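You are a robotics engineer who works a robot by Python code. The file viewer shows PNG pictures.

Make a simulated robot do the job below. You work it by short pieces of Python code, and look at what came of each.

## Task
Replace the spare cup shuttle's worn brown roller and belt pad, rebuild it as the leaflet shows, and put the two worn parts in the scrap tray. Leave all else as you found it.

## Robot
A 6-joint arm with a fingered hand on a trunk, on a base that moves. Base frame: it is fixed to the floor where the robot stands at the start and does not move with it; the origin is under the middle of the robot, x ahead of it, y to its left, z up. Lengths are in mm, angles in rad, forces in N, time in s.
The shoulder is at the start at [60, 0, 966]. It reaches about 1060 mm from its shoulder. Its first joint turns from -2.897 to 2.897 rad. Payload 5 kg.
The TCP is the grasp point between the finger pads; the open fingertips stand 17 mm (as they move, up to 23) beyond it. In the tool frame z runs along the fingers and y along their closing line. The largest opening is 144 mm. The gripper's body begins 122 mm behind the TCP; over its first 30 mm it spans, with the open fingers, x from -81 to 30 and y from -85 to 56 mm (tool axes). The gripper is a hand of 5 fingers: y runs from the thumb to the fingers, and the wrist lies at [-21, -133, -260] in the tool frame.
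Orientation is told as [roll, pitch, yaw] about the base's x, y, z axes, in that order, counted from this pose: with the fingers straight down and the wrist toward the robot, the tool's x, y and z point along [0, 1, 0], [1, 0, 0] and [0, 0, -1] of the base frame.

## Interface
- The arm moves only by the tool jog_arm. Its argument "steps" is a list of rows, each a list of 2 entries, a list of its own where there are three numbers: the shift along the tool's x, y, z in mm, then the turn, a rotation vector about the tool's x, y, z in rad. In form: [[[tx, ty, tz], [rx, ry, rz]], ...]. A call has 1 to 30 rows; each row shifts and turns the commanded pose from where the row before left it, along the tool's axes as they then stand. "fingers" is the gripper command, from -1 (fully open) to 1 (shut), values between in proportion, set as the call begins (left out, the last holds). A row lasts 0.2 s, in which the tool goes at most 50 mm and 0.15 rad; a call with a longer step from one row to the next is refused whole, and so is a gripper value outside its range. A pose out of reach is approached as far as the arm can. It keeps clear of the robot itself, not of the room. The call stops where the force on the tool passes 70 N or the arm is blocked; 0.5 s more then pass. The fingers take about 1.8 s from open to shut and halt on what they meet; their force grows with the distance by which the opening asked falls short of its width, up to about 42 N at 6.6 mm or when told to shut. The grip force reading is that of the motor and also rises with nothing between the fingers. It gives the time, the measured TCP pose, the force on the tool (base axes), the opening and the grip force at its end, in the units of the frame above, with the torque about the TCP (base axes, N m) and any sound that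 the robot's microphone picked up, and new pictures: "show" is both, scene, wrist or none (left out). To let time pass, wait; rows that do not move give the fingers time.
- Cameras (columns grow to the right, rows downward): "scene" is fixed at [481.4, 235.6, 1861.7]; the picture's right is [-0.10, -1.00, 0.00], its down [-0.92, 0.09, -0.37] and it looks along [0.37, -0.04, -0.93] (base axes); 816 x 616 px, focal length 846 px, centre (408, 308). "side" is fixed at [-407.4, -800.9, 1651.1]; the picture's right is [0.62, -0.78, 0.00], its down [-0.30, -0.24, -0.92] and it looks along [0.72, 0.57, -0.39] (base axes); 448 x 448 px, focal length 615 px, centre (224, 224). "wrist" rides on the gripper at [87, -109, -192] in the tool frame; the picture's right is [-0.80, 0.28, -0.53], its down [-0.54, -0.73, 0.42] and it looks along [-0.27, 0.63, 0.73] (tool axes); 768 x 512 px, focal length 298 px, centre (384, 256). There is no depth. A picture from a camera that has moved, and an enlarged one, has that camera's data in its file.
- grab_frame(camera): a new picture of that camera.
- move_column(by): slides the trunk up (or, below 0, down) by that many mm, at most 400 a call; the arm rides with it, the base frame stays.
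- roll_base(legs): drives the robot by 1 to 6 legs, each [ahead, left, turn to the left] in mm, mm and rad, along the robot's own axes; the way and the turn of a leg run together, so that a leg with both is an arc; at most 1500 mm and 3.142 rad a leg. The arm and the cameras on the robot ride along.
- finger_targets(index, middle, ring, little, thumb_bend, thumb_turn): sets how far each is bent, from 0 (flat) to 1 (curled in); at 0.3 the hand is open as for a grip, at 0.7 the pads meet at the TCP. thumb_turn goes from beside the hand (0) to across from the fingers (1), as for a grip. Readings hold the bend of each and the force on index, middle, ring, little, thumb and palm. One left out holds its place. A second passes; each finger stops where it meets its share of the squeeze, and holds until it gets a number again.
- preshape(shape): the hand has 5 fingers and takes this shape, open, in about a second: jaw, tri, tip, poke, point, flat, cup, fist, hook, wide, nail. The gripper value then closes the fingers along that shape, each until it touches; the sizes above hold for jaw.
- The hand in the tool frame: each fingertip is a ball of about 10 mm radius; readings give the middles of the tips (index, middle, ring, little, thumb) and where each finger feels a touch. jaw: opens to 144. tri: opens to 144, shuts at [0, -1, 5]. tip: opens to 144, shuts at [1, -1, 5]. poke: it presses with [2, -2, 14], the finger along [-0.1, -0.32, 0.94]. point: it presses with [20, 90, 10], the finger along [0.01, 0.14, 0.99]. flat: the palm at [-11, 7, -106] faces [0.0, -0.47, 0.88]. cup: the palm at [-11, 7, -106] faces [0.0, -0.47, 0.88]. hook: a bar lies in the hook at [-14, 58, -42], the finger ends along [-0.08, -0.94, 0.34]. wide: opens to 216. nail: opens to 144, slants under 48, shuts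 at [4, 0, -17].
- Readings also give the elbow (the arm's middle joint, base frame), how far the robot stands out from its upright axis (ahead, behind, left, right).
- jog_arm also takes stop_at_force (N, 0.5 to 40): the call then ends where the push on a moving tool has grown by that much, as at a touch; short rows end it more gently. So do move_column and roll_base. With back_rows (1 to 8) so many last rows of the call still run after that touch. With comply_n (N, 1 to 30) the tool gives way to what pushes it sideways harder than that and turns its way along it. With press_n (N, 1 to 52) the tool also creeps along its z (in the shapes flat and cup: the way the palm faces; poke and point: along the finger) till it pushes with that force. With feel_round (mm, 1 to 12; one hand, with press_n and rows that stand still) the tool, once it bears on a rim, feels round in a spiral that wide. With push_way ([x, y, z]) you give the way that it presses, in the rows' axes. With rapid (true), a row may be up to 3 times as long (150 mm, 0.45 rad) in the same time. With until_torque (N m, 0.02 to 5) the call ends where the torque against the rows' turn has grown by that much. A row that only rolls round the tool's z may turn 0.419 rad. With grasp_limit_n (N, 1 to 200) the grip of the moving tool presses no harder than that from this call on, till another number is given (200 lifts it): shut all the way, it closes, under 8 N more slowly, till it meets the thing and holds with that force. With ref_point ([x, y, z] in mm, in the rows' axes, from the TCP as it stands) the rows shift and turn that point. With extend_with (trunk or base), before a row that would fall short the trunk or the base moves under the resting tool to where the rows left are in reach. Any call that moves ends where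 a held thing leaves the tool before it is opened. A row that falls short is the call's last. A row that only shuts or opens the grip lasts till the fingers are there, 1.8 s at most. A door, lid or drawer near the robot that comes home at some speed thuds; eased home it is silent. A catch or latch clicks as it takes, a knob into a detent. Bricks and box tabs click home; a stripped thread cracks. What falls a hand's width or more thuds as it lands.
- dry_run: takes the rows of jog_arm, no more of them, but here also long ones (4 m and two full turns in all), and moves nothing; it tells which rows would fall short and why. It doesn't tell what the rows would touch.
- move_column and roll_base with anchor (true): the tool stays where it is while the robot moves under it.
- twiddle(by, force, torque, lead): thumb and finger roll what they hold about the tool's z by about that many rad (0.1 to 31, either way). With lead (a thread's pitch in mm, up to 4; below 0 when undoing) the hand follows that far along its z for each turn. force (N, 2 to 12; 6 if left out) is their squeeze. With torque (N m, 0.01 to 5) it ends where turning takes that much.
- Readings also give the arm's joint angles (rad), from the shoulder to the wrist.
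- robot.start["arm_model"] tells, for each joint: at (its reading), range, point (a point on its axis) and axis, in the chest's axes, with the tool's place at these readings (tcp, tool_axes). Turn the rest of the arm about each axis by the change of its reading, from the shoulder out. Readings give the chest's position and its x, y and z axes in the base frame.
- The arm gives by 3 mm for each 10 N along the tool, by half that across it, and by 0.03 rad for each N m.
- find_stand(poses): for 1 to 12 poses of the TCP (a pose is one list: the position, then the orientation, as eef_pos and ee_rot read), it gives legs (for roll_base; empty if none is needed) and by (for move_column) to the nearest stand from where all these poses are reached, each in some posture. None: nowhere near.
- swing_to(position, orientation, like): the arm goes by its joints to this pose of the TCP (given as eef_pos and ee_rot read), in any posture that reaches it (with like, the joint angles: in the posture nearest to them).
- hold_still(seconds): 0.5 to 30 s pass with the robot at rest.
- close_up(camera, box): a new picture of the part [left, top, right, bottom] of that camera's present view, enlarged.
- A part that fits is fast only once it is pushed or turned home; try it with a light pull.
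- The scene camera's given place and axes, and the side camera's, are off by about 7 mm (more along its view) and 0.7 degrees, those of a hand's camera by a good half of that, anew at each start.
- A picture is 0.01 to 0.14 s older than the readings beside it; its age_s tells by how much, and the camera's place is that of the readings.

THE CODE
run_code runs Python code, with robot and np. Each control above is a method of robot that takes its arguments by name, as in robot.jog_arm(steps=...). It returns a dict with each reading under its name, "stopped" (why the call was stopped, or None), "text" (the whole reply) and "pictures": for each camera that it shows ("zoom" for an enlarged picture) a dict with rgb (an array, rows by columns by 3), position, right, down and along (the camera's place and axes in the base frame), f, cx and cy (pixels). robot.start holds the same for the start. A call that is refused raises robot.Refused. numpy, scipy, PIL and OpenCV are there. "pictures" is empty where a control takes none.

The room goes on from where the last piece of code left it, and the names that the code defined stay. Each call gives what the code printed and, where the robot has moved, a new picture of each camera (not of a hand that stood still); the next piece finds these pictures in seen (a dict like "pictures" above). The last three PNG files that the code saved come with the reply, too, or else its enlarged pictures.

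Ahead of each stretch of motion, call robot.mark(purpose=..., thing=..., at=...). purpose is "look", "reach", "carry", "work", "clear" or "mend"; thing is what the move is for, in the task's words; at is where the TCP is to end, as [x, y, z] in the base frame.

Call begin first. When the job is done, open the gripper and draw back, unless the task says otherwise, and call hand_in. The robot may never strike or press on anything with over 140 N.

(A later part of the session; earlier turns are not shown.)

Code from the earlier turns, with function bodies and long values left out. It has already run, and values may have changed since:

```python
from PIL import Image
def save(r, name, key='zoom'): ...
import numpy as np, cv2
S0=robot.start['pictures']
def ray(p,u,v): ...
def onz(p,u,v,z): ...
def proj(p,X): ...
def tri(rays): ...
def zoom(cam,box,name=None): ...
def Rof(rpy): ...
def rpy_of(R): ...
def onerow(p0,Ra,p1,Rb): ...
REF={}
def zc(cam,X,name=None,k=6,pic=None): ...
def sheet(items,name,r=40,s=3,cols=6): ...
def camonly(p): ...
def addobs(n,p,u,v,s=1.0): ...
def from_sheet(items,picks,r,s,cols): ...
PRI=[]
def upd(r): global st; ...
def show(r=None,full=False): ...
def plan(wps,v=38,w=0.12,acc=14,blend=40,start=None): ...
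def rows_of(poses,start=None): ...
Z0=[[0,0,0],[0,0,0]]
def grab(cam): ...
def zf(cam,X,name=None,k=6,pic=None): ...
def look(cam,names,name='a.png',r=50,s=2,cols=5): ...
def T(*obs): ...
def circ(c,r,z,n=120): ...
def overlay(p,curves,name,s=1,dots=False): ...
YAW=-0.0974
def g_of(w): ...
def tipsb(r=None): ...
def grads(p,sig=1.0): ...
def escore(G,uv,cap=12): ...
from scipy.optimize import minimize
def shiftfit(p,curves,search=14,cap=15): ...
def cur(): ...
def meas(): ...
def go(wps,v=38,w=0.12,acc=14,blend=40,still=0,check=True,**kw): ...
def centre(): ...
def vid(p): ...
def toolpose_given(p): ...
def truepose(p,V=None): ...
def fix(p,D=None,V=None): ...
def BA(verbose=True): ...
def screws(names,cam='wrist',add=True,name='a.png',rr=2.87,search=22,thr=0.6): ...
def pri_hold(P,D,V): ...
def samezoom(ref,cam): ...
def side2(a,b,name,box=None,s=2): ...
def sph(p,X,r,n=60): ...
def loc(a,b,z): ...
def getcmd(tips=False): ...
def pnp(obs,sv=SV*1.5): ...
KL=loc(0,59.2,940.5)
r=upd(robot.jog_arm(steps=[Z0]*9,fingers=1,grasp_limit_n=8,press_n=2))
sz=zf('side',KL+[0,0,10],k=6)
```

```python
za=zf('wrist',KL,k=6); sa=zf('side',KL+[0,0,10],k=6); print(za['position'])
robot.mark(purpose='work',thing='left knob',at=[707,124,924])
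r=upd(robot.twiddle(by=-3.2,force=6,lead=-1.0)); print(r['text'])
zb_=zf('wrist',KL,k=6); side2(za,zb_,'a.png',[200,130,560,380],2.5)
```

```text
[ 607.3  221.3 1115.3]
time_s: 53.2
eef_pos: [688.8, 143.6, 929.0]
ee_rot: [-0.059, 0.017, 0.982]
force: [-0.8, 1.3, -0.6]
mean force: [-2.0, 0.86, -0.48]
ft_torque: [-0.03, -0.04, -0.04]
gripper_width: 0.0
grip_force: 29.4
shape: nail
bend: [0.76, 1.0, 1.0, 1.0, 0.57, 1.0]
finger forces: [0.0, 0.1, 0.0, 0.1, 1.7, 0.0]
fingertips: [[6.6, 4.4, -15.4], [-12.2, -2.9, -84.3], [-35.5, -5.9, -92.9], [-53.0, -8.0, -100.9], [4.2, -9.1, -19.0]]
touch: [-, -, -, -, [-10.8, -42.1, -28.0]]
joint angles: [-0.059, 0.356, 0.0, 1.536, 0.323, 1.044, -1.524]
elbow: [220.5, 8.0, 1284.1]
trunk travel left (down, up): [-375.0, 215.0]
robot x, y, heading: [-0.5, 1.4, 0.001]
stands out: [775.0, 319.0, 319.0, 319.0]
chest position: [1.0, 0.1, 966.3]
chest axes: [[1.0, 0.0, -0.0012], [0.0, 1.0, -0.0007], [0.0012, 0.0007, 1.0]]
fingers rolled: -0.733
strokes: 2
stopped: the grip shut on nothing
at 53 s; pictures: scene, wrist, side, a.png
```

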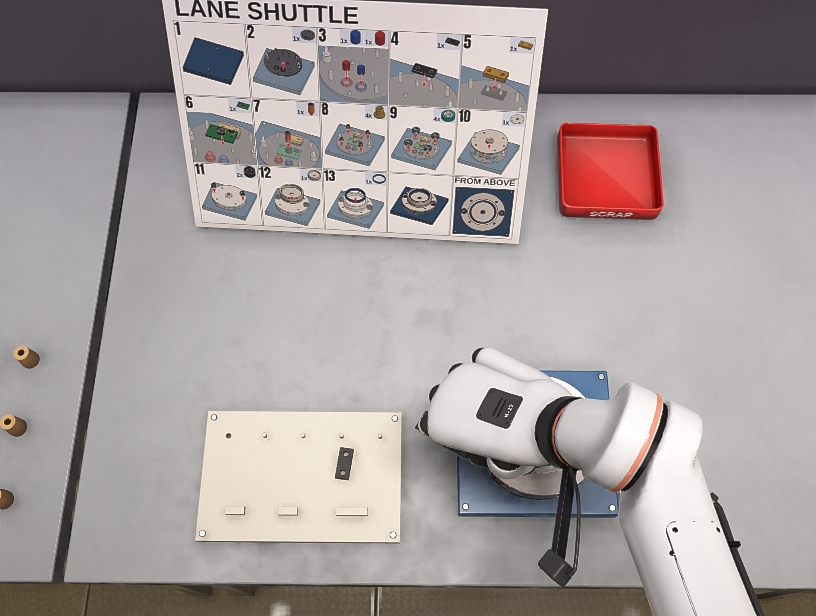

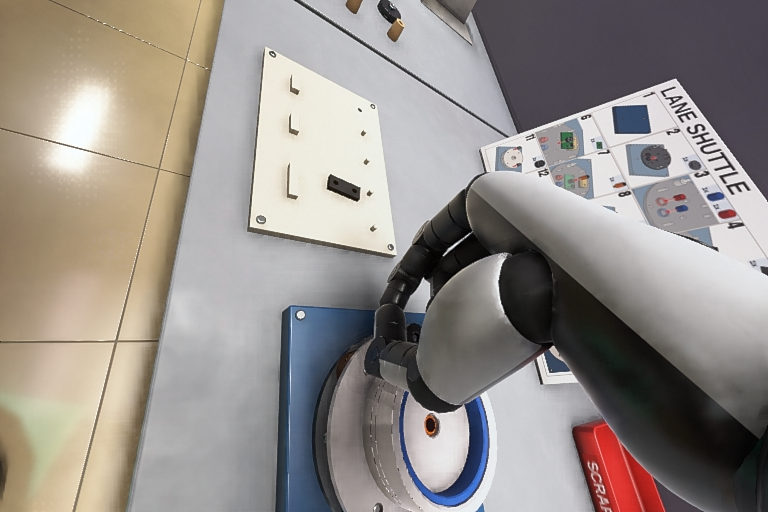

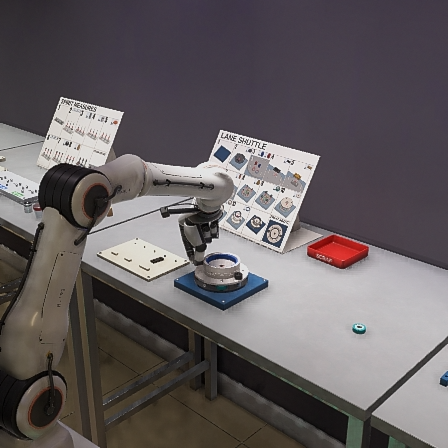

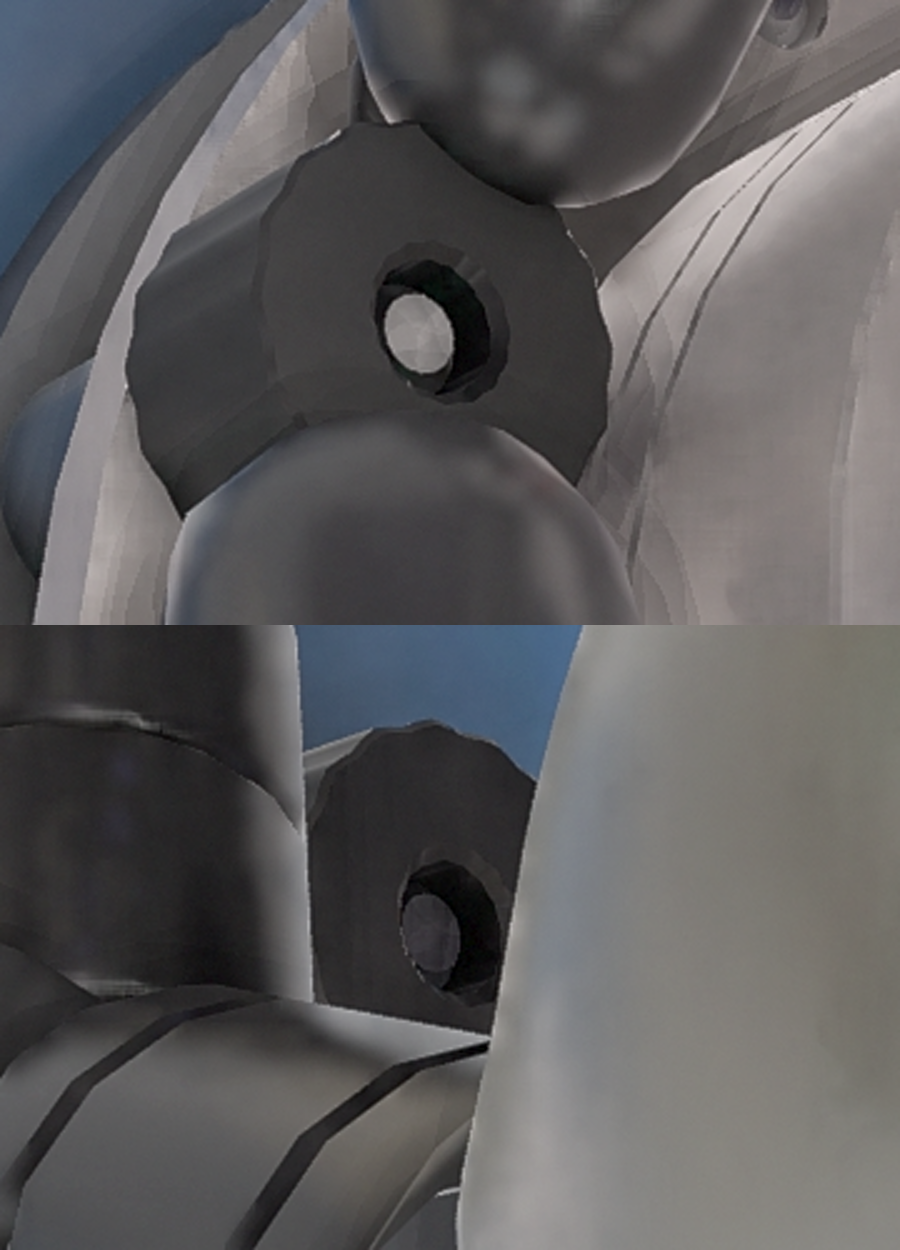

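```python
z=samezoom(REF['sh_side'],'side'); side2(REF['sh_side'],z,'a.png',[30,100,420,390],2)
z=samezoom(REF['sh_scene'],'scene'); Image.fromarray(z['rgb']).save('b.png')
wz=zf('wrist',loc(0,20,940),'c.png',k=2.2)
pc,Rc,tp=getcmd(True); print(pc,rpy_of(Rc),tp); print(tipsb())
```

```text
[688.35 144.4  927.75] [-0.06  0.02  0.98] [[   5.89    5.11  -16.05]
 [ -11.89   -2.94  -83.99]
 [ -36.13   -6.18  -93.2 ]
 [ -52.9    -7.91 -101.21]
 [   5.16   -9.    -19.09]]
[[ 685.15  151.63  943.91]
 [ 693.99  138.39 1013.91]
 [ 711.33  123.4  1023.92]
 [ 724.39  112.34 1032.97]
 [ 679.51  139.25  947.87]]
at 53 s; pictures: scene, wrist, side, a.png, b.png, c.png
```

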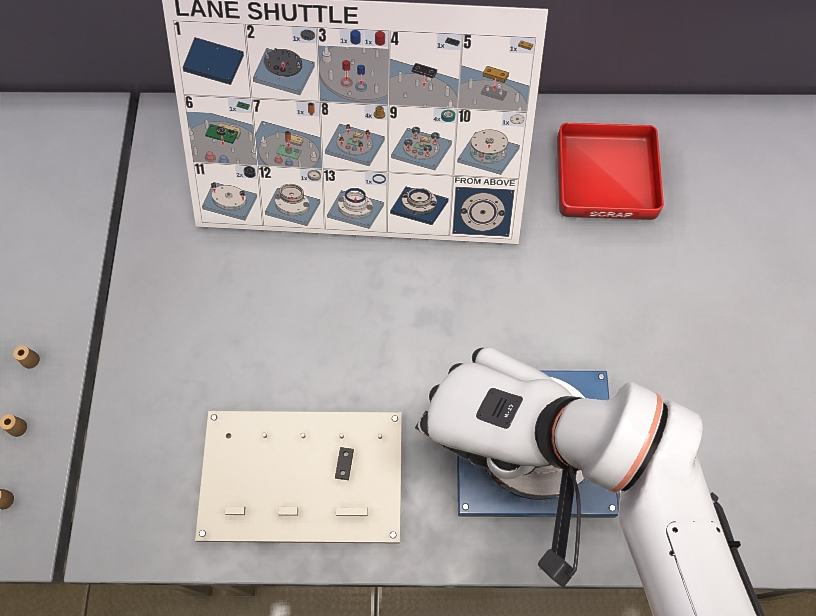

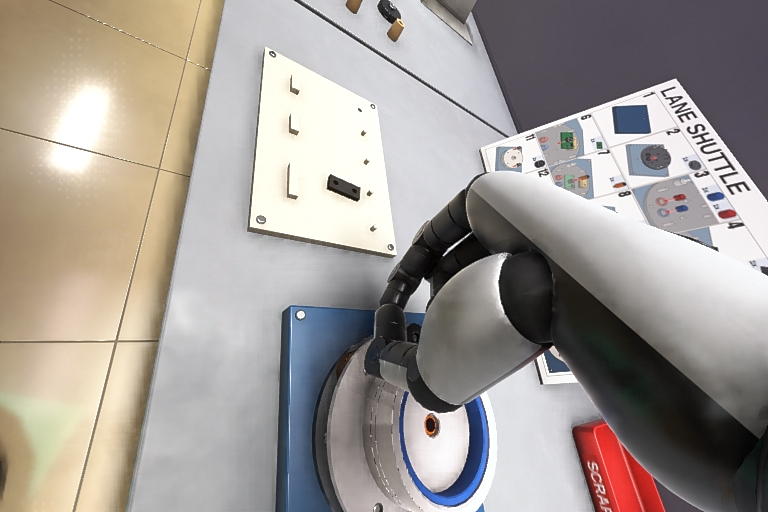

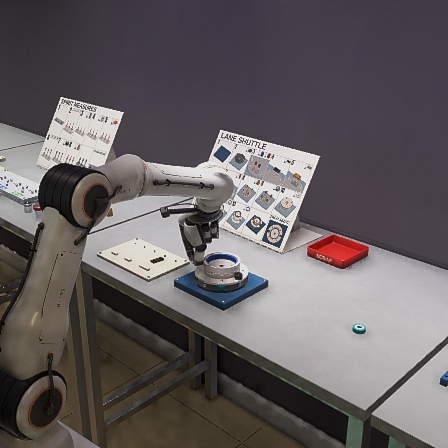

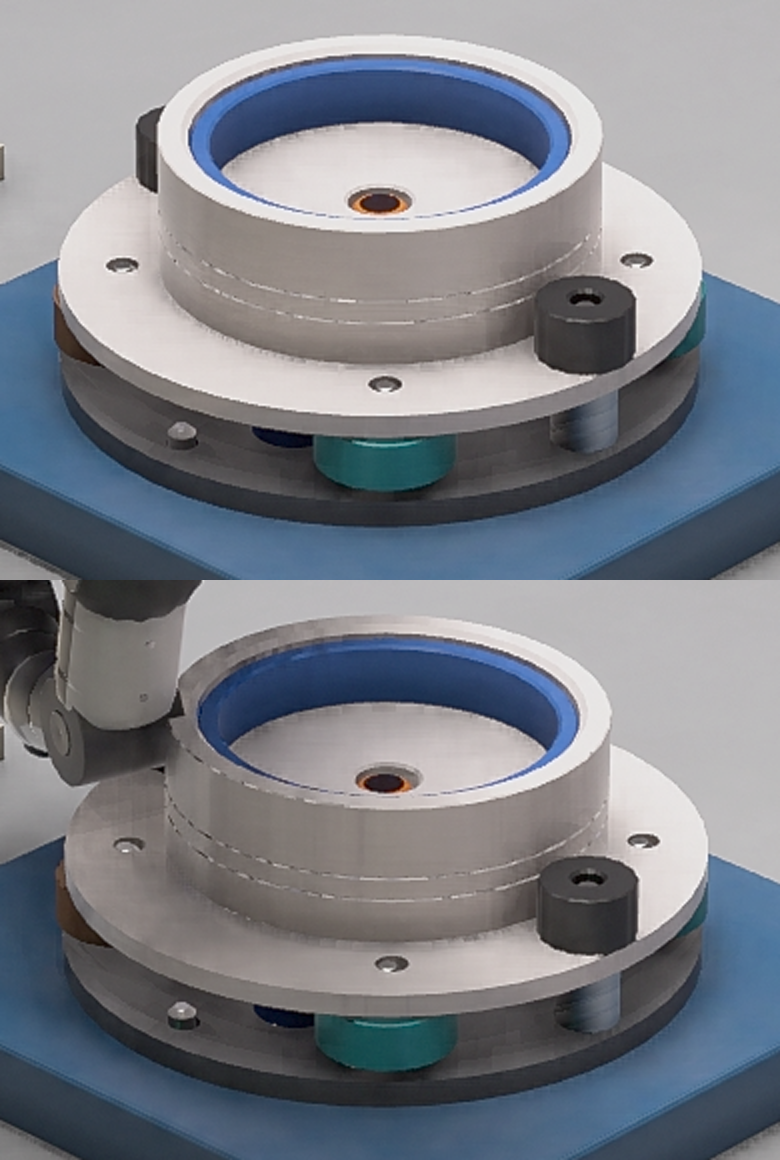

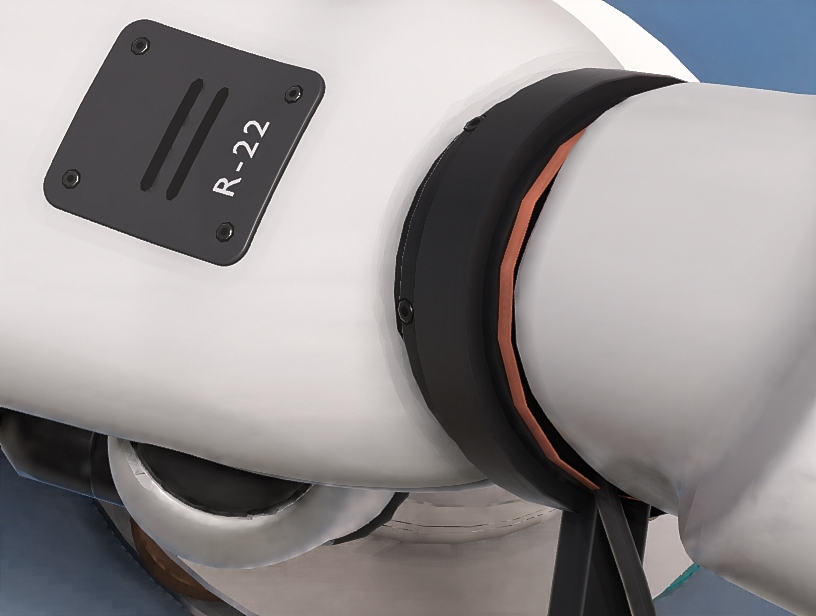

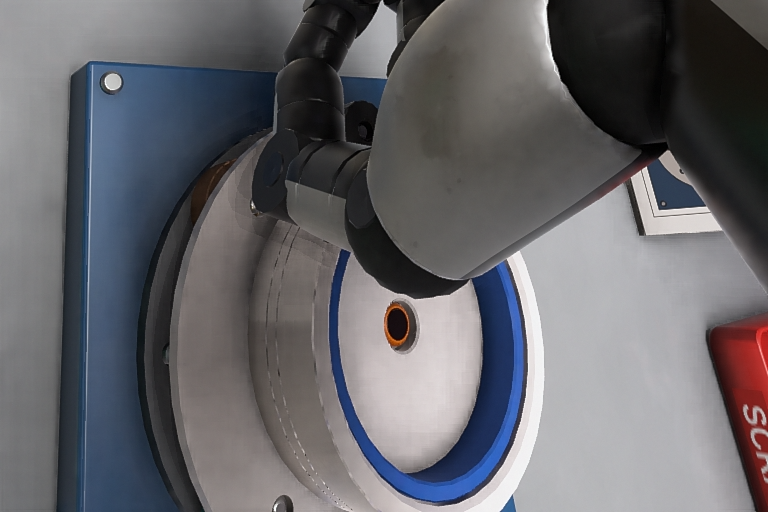

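```python
robot.mark(purpose='mend',thing='cup holder',at=[700,68.5,1000])
r=go([([684.5,149.5,933],[-0.05,0.015,0.98]),([684.5,149.5,985],[-0.02,0,0.95]),([700,68.5,1005],[0,0,YAW-0.3])],v=25,w=0.11,acc=8,blend=15,fingers=g_of(30))
r=upd(robot.preshape(shape='tri')); show(r)
o=screws(['bFL','bBL','bFR','bBR','pFR','pBR'],name=None,add=False); t,R=pnp(o)
wz=zf('wrist',loc(0,0,940),'c.png',k=3.5)
z=samezoom(REF['sh_side'],'side'); side2(REF['sh_side'],z,'a.png',[30,100,420,390],2)
wk=zf('wrist',KL,'b.png',k=6)
```

```text
t 57.3 pos [700.1, 69.0, 1005.8] rot [0.005, -0.001, -0.401] F [0.4, 1.4, -0.1] T [-0.02, 0.0, -0.02] w 29.6 gf 0.1 stop None
  ff [0.0, 0.0, 0.0, 0.1, 0.1, 0.0] tips [[2.6, 25.7, -15.7], [-13.2, -5.3, -66.8], [-34.7, -9.9, -79.2], [-52.1, -12.1, -87.6], [3.6, -26.2, -17.7]]
t 58.2 pos [700.1, 68.9, 1005.8] rot [0.003, -0.002, -0.4] F [-0.5, -0.9, 1.0] T [-0.02, 0.01, 0.01] w 135.3 gf 0.1 stop None
  ff [0.0, 0.0, 0.0, 0.0, 0.1, 0.1] tips [[10.7, 77.9, 5.2], [-12.4, 76.0, 6.1], [-34.7, -9.9, -79.2], [-52.1, -12.1, -87.6], [-0.1, -81.5, 2.7]]
  bFL [ 1.58 -2.92] 0.89
  bBL [ 0.6  -1.63] 0.79
  bFR [13.17  3.56] 0.41
  bBR [ 1.19 -2.56] 0.8
  pFR [ 3.46 -3.27] 0.76
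  pBR [ 1.66 -0.27] 0.85
true [ 700.52   69.31 1006.51] [0.0023, -0.0041, -0.4006] corr [-0.48 -0.23 -0.26] rms 0.33
at 63 s; pictures: scene, wrist, side, c.png, a.png, b.png
```

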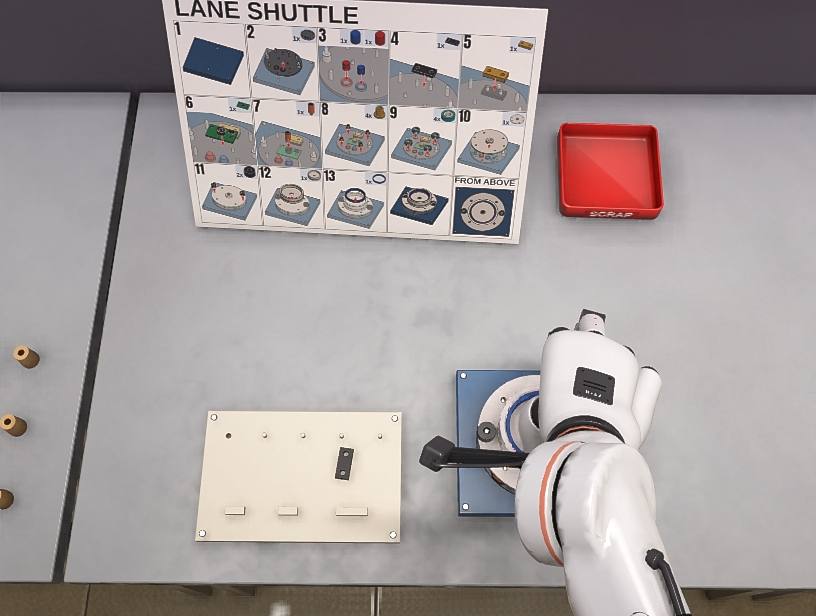

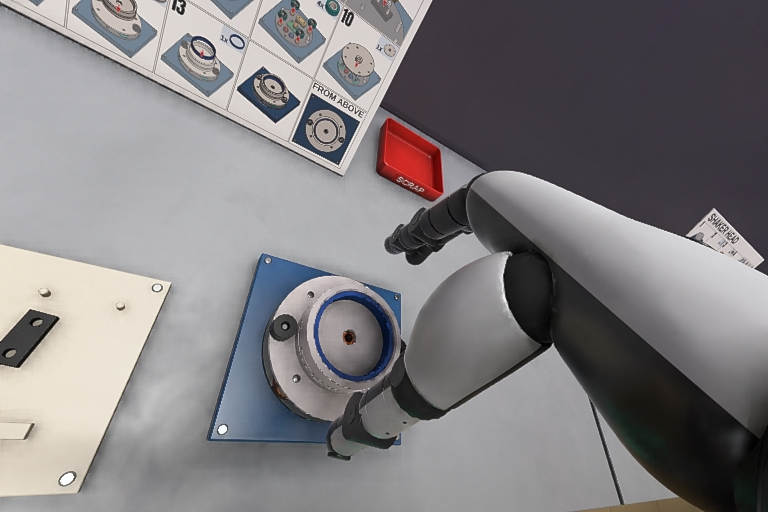

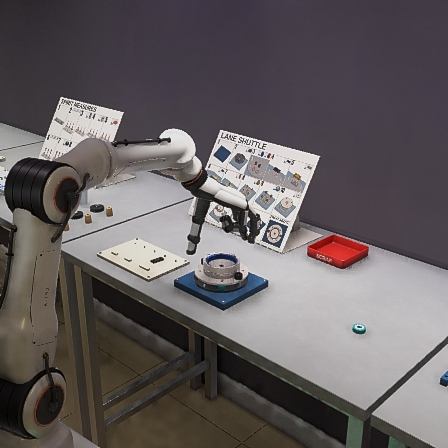

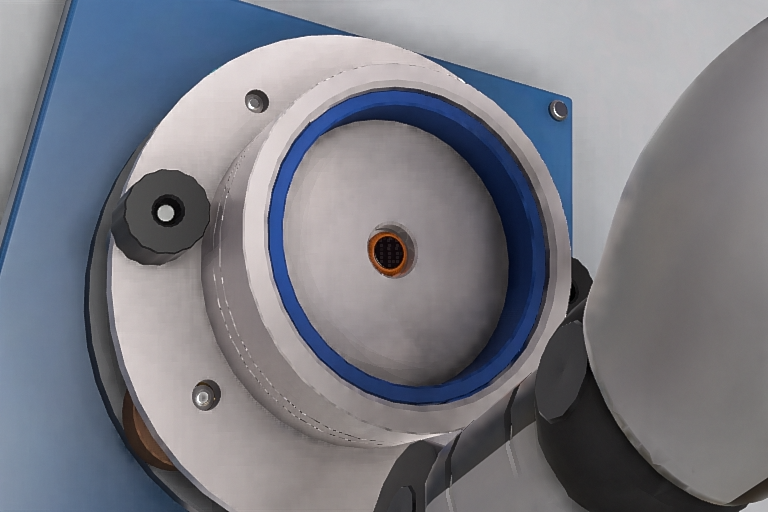

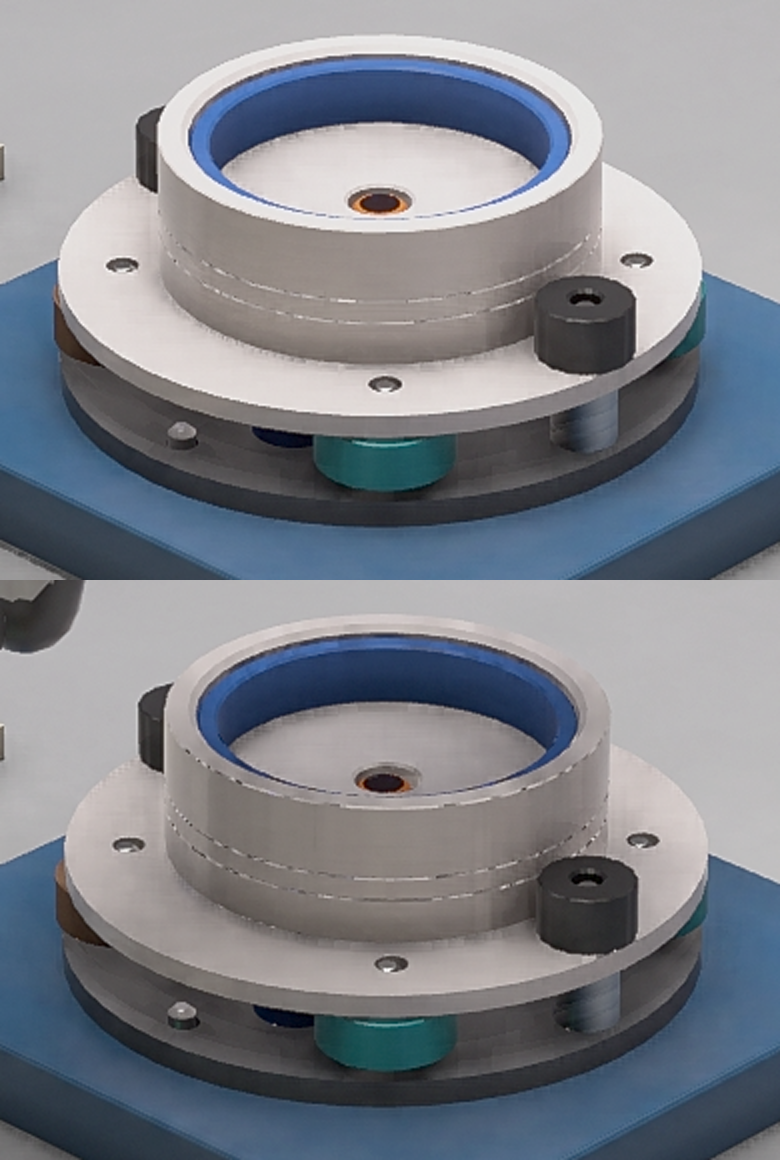

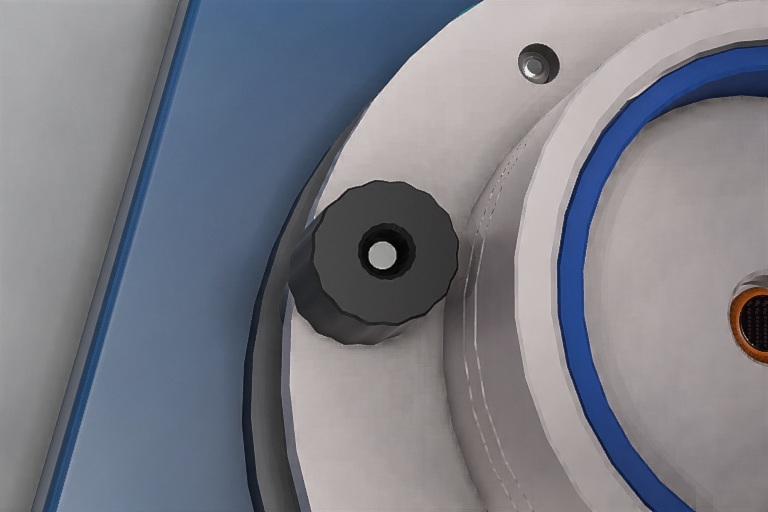

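```python
def edge_x(img,y0,y1,x0,x1):
    g=np.asarray(img).astype(float)[y0:y1,x0:x1].mean(0); d=np.linalg.norm(np.diff(g,axis=0),axis=1); d=d**2
    i=d.argmax(); lo,hi=max(0,i-2),min(len(d),i+3); return x0+1+(np.arange(lo,hi)*d[lo:hi]).sum()/d[lo:hi].sum()
A=REF['sh_side']['rgb']; B=z['rgb']
for n,b in dict(holderL=(198,208,104,122),holderR=(165,185,325,341),coverL=(236,241,53,68),coverR=(236,241,376,390),knobR_l=(258,266,290,305),knobR_r=(258,266,343,355),knobL_l=(168,180,92,105),ringL=(168,173,120,132),ringR=(168,173,310,324),chasL=(290,296,56,68),chasR=(290,296,374,386),rolL=(328,334,182,194),rolR=(328,334,252,264)).items():
    a,c=edge_x(A,*b),edge_x(B,*b); print(n,round(a,2),round(c,2),'shift mm',round((c-a)*0.43,2))
zl=zoom('scene',[205,178,255,218],'a.png')
wl=zf('wrist',onz(fix(dict(S0['scene'],cam='scene')),228,198,915),'b.png',k=6)
```

```text
holderL 109.04 113.8 shift mm 2.05
holderR 329.5 334.94 shift mm 2.34
coverL 59.04 62.24 shift mm 1.37
coverR 380.97 384.06 shift mm 1.33
knobR_l 297.71 298.24 shift mm 0.23
knobR_r 347.97 348.96 shift mm 0.42
knobL_l 98.03 99.04 shift mm 0.43
ringL 124.2 128.67 shift mm 1.92
ringR 315.76 319.29 shift mm 1.52
chasL 61.23 62.09 shift mm 0.37
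chasR 378.66 380.65 shift mm 0.86
rolL 187.26 188.12 shift mm 0.37
rolR 257.21 258.08 shift mm 0.37
at 65 s; pictures: a.png, b.png
```

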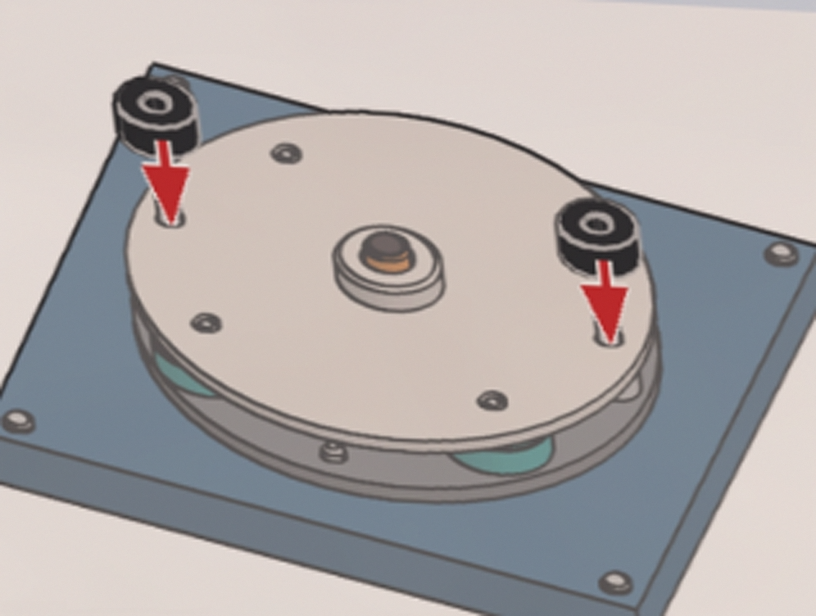

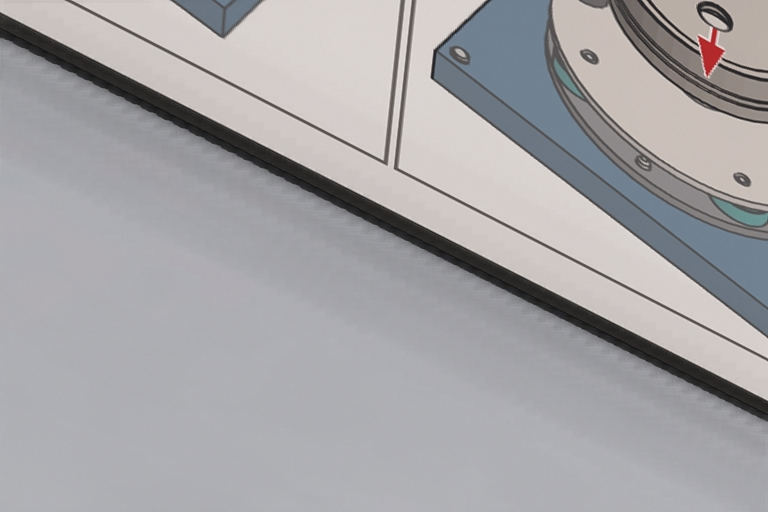

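```python
def fitcirc(pics,c,rings,free=(0,1),search=2.5,cap=15,step=0.5,n=80):
    """rings: list of (radius, dz[, arc mask fn]); c: 3D start; returns c"""
    Gs=[grads(p) for p in pics]; Fs=[fix(p) for p in pics]; c=np.array(c,float)
    def sc(x):
        cc=c.copy(); cc[list(free)]+=x
        return -np.mean([escore(G,proj(F,circ(cc,r,cc[2]+dz,n)),cap) for G,F in zip(Gs,Fs) for r,dz in rings])
    g=np.arange(-search,search+.01,step); best=min((sc(np.array([a,b]+[0]*(len(free)-2))),a,b) for a in g for b in g)
    x0=np.array(list(best[1:])+[0]*(len(free)-2),float)
    s=minimize(sc,x0,method='Nelder-Mead',options=dict(initial_simplex=np.vstack([x0,x0+0.3*np.eye(len(free))]),xatol=.02,fatol=1e-4))
    cc=c.copy(); cc[list(free)]+=s.x; return cc,-s.fun
for rr in (46.8,47.1,47.4,47.7):
    print(rr,fitcirc([REF['sh_scene'],REF['sh_side'],REF['w1']],loc(0,0,959.5),[(rr,0)],free=(0,1,2),search=1))
for rr in (68,68.4,68.8,69.2):
    print(rr,fitcirc([REF['sh_scene'],REF['sh_side'],REF['w1']],loc(0,0,927.5),[(rr,0)],free=(0,1,2),search=1))
hc,s=fitcirc([wz,z],loc(0,-1.5,959.5),[(47.3,0)],free=(0,1,2)); print(hc,s)
overlay(wz,[circ(hc,47.3,hc[2])],'a.png',dots=True)
```

```text
46.8 (array([700.24,  68.52, 959.57]), np.float64(0.47375117905647696))
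47.1 (array([700.08,  68.65, 959.52]), np.float64(0.6149357309781596))
47.4 (array([700.35,  68.6 , 959.27]), np.float64(0.5745172009418197))
47.7 (array([700.78,  68.63, 959.11]), np.float64(0.471821878923855))
68 (array([700.41,  69.5 , 927.16]), np.float64(0.4040469121156673))
68.4 (array([700.2 ,  68.94, 927.73]), np.float64(0.46034897042006245))
68.8 (array([700.11,  68.52, 928.05]), np.float64(0.5917053832168088))
69.2 (array([700.02,  68.14, 928.19]), np.float64(0.4716747250205424))
[701.18  67.35 959.72] 0.3892462232714079
at 65 s; pictures: a.png
```

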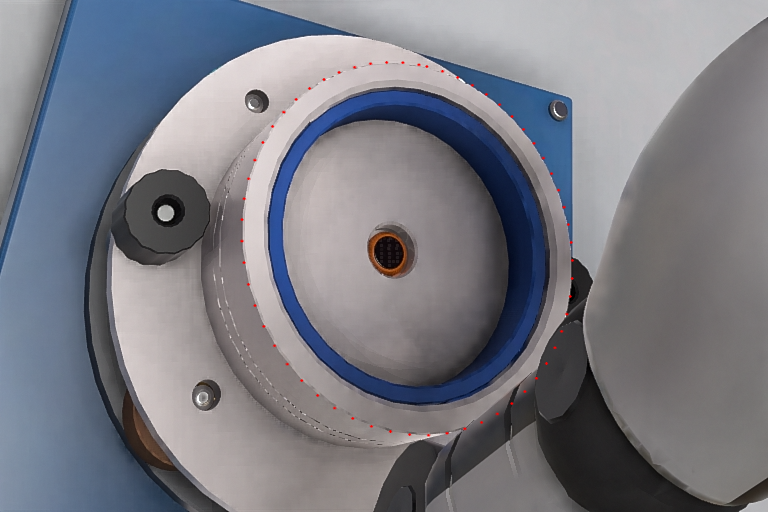

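```python
for n,zz,uv in o: addobs(n,zz,*uv,0.7)
PRI.append(lambda P,D,V:[(P['bFL'][2]-903.0)/0.3])
BA()
hc,s=fitcirc([wz,z],loc(1,-1.5,958),[(47.2,0)],free=(0,1,2)); print(hc,s,centre())
y2=YAW-0.3
robot.mark(purpose='reach',thing='cup holder',at=[hc[0],hc[1],953])
r=go([([hc[0],hc[1],953],[0,0,y2])],v=16,acc=6,fingers=g_of(112))
r=upd(robot.jog_arm(steps=[Z0]*6,fingers=1,grasp_limit_n=15)); show(r); print(r.get('touch'),r.get('mean force'))
sa=samezoom(REF['sh_side'],'side')
robot.mark(purpose='work',thing='cup holder',at=[hc[0],hc[1],958])
r=upd(robot.jog_arm(steps=[[[0,0,-1.5],[0,0,0]]]*3+[Z0]*3)); show(r); print(r.get('touch'),r.get('mean force'))
sb=samezoom(REF['sh_side'],'side'); side2(sa,sb,'a.png',[30,150,420,390],2.5)
```

```text
scene [ 1.93 -4.5   0.12] [ 0.23 -0.32 -0.46] +- [2.9  3.19 2.65]
side [ 1.77  0.95 -3.7 ] [0.05 0.37 0.07] +- [3.2  2.66 4.56]
wrist [-1.34  0.64  0.24] [ 0.03 -0.08  0.28] +- [0.85 0.76 0.96]
bFL [631.65 157.47 903.01] +- [0.6  0.86 0.3 ]
bFR [615.63  -5.8  903.02] +- [0.65 0.9  0.31]
bBR [768.75 -20.79 903.01] +- [0.73 0.97 0.31]
bBL [784.48 142.39 903.01] +- [0.71 0.91 0.31]
pFL [630.65 453.41 891.96] +- [0.96 1.27 0.48]
pFR [609.77 240.86 891.94] +- [0.67 0.94 0.47]
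pBR [742.93 227.74 891.96] +- [0.71 0.95 0.47]
pBL [763.56 440.13 891.95] +- [1.05 1.3  0.48]
rol [ 729.81 -309.65  892.05] +- [1.14 1.5  0.69]
view (352.7, 435.5, 1291.5) [ 0.16 -0.06 -0.23] [0.0002, -0.0024, -0.0016]
view (587.3, 168.0, 1223.1) [ 0.56 -0.78  0.34] [-0.0011, 0.0006, 0.0004]
view (599.9, 166.4, 1146.1) [-0.5   0.22  0.58] [0.0009, 0.0018, -0.0007]
view (601.5, 165.5, 1149.9) [-0.14  0.99 -0.25] [-0.0024, -0.0015, 0.0012]
view (606.6, 226.5, 1159.0) [ 0.01  0.   -0.45] [0.0022, -0.0001, -0.0001]
view (633.4, 192.6, 1198.1) [-0.29 -0.13 -0.17] [0.0019, -0.0001, -0.0006]
rms 0.5189509913436164 worst [('pBR', 'wrist', 33, [0.2, 1.7]), ('bBL', 'wrist', 35, [-1.6, 0.1]), ('pBR', 'wrist', 38, [0.6, -1.5]), ('bBL', 'wrist', 30, [1.4, -0.7])]
[701.23  67.29 958.76] 0.42052919902184793 [700.13  68.32 903.01]
t 67.7 pos [702.0, 68.9, 953.2] rot [-0.002, 0.002, -0.398] F [-0.6, -0.1, 0.2] T [-0.01, 0.0, 0.01] w 110.3 gf 0.0 stop None
  ff [0.0, 0.1, 0.1, 0.1, 0.1, 0.0] tips [[12.0, 64.4, 4.3], [-12.1, 65.6, 4.3], [-34.7, -9.9, -79.2], [-52.1, -12.1, -87.6], [1.4, -67.0, 4.1]]
t 70.0 pos [702.1, 69.0, 953.6] rot [-0.001, 0.0, -0.398] F [0.3, 0.3, 0.0] T [-0.03, -0.02, 0.02] w 86.5 gf 15.6 stop None
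  ff [7.9, 6.3, 0.1, 0.1, 14.0, 0.1] tips [[12.8, 53.3, 5.8], [-12.6, 53.5, 5.4], [-34.7, -8.6, -91.1], [-51.7, -7.8, -99.1], [-0.5, -56.2, 3.3]]
[[9.7, 46.0, 6.0], [-9.7, 46.1, 5.4], None, None, [-0.4, -47.5, 3.8]] [0.48, -0.01, 0.14]
t 71.3 pos [702.7, 66.4, 955.0] rot [-0.002, 0.002, -0.398] F [0.1, 0.0, -6.1] T [0.01, 0.0, 0.02] w 86.5 gf 15.3 stop None
  ff [7.7, 5.9, 0.0, 0.0, 14.1, 0.0] tips [[12.8, 53.3, 5.8], [-12.6, 53.5, 5.4], [-35.6, -5.6, -93.0], [-52.2, -7.4, -101.1], [-0.5, -56.2, 3.3]]
[[9.9, 45.8, 5.8], [-10.3, 45.7, 6.2], None, None, [-0.6, -47.1, 4.0]] [0.28, -0.1, -7.18]
at 71 s; pictures: scene, wrist, side, a.png
```

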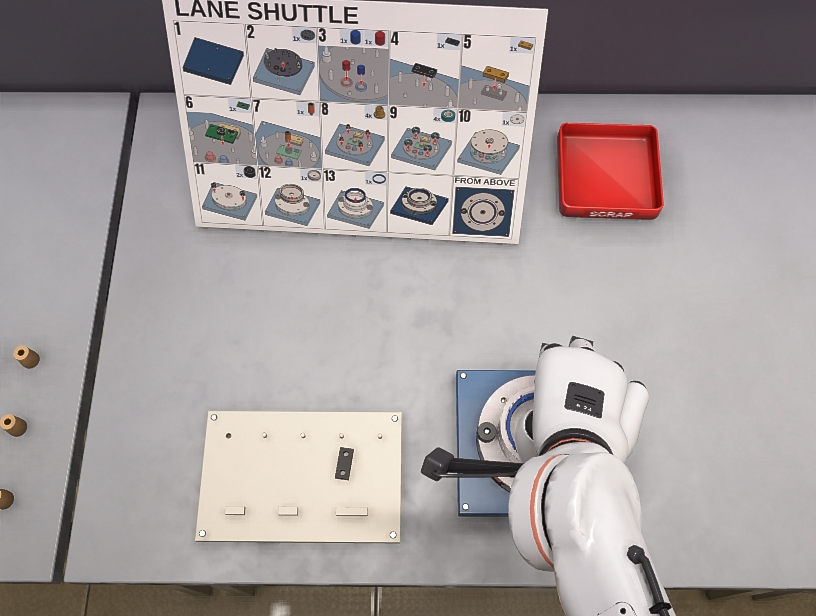

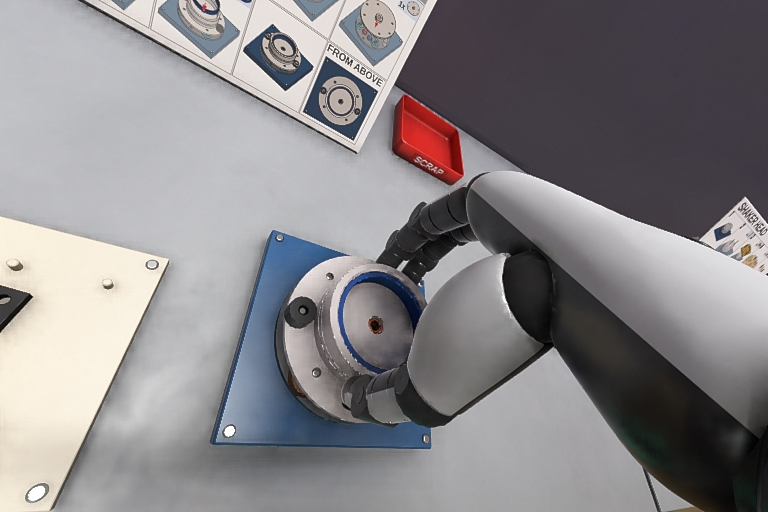

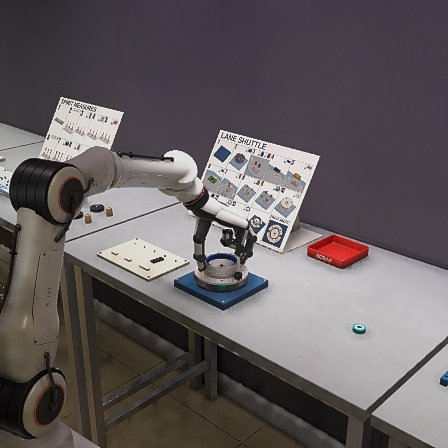

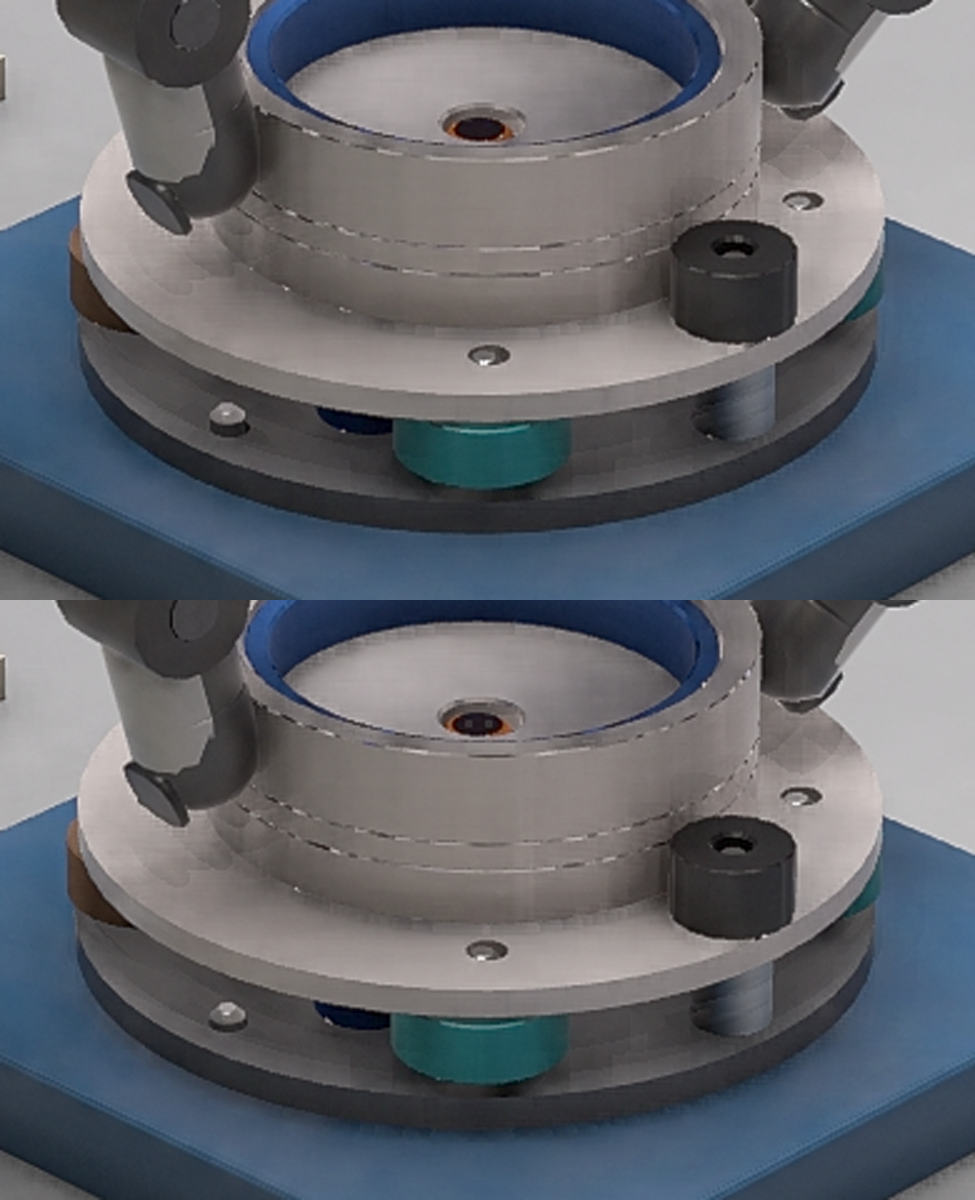

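```python
robot.mark(purpose='work',thing='cup holder',at=[hc[0],hc[1],956])
r=upd(robot.jog_arm(steps=[[[0,0,0],[0,0,-0.03]]]*2+[[[0,0,0],[0,0,-0.05]]]*6+[Z0]*2,until_torque=0.5,ref_point=[0,-0.5,0])); show(r); print(r['text'])
sb=samezoom(REF['sh_side'],'side'); side2(sa,sb,'a.png',[30,150,420,390],2.5)
```

```text
t 73.4 pos [702.1, 67.4, 956.8] rot [-0.002, -0.003, -0.041] F [-1.2, 1.8, -4.6] T [0.01, 0.02, -0.15] w 85.7 gf 14.5 stop None
  ff [7.9, 6.4, 0.0, 0.0, 15.0, 0.1] tips [[13.3, 51.4, 5.5], [-12.6, 53.5, 5.4], [-35.6, -5.6, -93.0], [-52.2, -7.4, -101.1], [1.5, -55.8, 3.4]]
time_s: 73.4
eef_pos: [702.1, 67.4, 956.8]
ee_rot: [-0.002, -0.003, -0.041]
force: [-1.2, 1.8, -4.6]
mean force: [-0.69, 1.76, -4.18]
ft_torque: [0.01, 0.02, -0.15]
gripper_width: 85.7
grip_force: 14.5
shape: tri
bend: [0.46, 0.46, 1.0, 1.0, 0.46, 0.99]
finger forces: [7.9, 6.4, 0.0, 0.0, 15.0, 0.1]
fingertips: [[13.3, 51.4, 5.5], [-12.6, 53.5, 5.4], [-35.6, -5.6, -93.0], [-52.2, -7.4, -101.1], [1.5, -55.8, 3.4]]
touch: [[9.0, 46.4, 5.9], [-10.1, 44.7, 6.4], -, -, [1.4, -47.6, 3.4]]
joint angles: [-0.101, 0.192, 0.0, 1.691, -0.337, 0.721, 0.049]
elbow: [166.4, 10.5, 1303.9]
joints allow a turn about the tool's z of: [1.92, -1.92]
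trunk travel left (down, up): [-375.0, 215.0]
robot x, y, heading: [-0.5, 1.4, 0.001]
stands out: [799.0, 319.0, 319.0, 319.0]
chest position: [1.1, 0.1, 966.3]
chest axes: [[1.0, 0.0001, -0.0013], [-0.0001, 1.0, -0.0007], [0.0013, 0.0007, 1.0]]
at 73 s; pictures: scene, wrist, side, a.png
```

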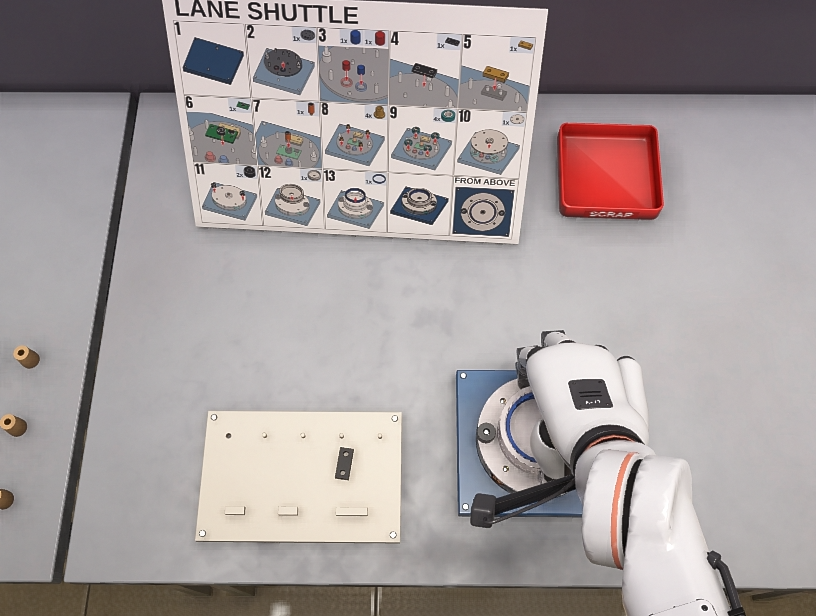

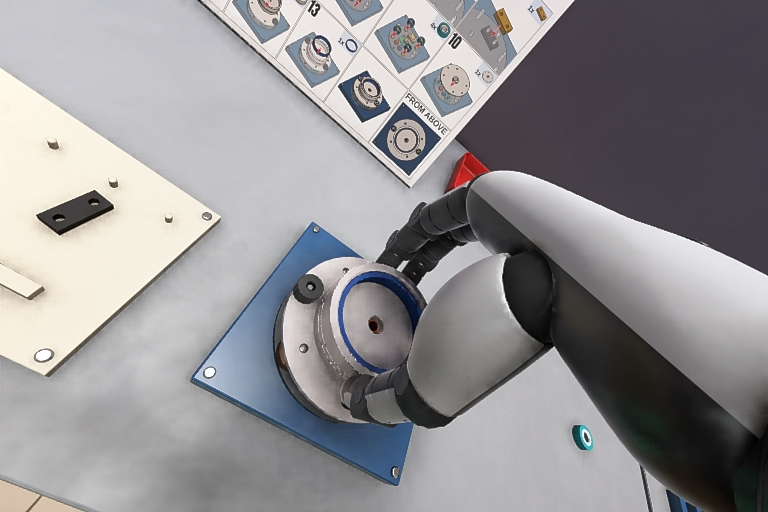

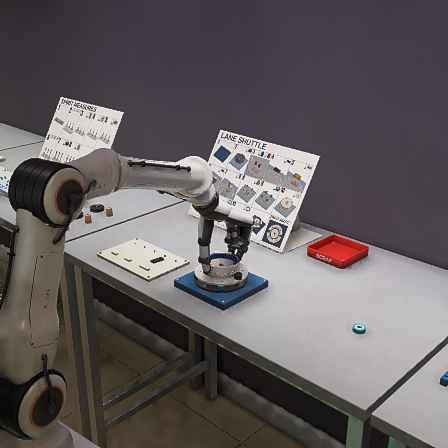

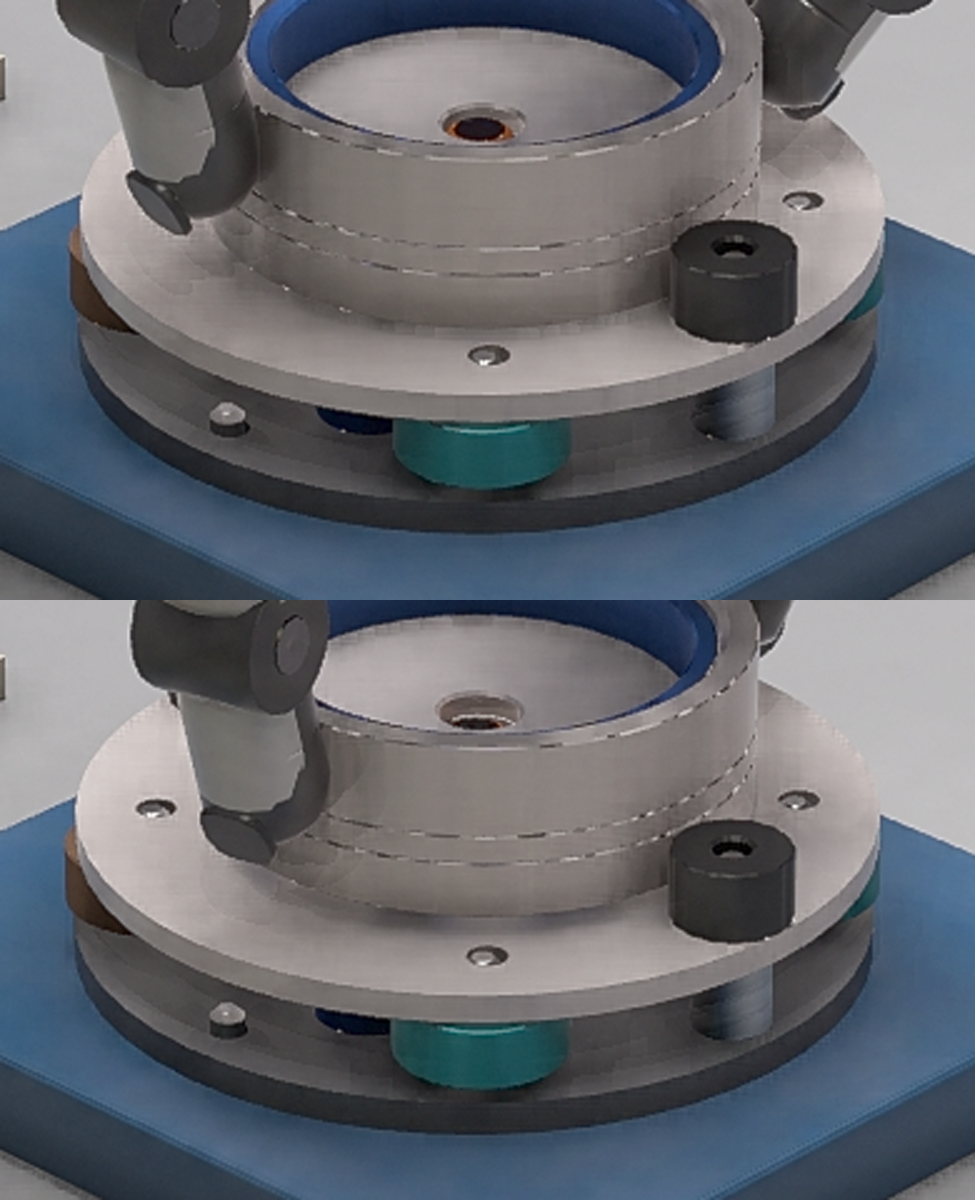

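```python
r=upd(robot.jog_arm(steps=[[[0,0,-0.3],[0,0,-0.05]]]+[[[0,0,-0.55],[0,0,-0.08]]]*8+[[[0,0,-0.3],[0,0,-0.05]]]+[Z0]*2,ref_point=[0,-0.5,0])); show(r); print(r['mean force'])
sb=samezoom(REF['sh_side'],'side'); side2(sa,sb,'a.png',[30,150,420,390],2.5)
```

```text
t 75.9 pos [700.6, 67.4, 963.7] rot [-0.001, 0.002, 0.699] F [0.0, 0.6, -1.8] T [0.0, -0.02, 0.02] w 85.6 gf 14.7 stop None
  ff [8.0, 6.9, 0.0, 0.1, 14.7, 0.0] tips [[13.2, 52.7, 5.8], [-12.6, 53.5, 5.4], [-35.6, -5.6, -93.0], [-52.2, -7.4, -101.1], [-0.7, -54.9, 3.4]]
[-0.09, 0.58, -1.52]
at 76 s; pictures: scene, wrist, side, a.png
```

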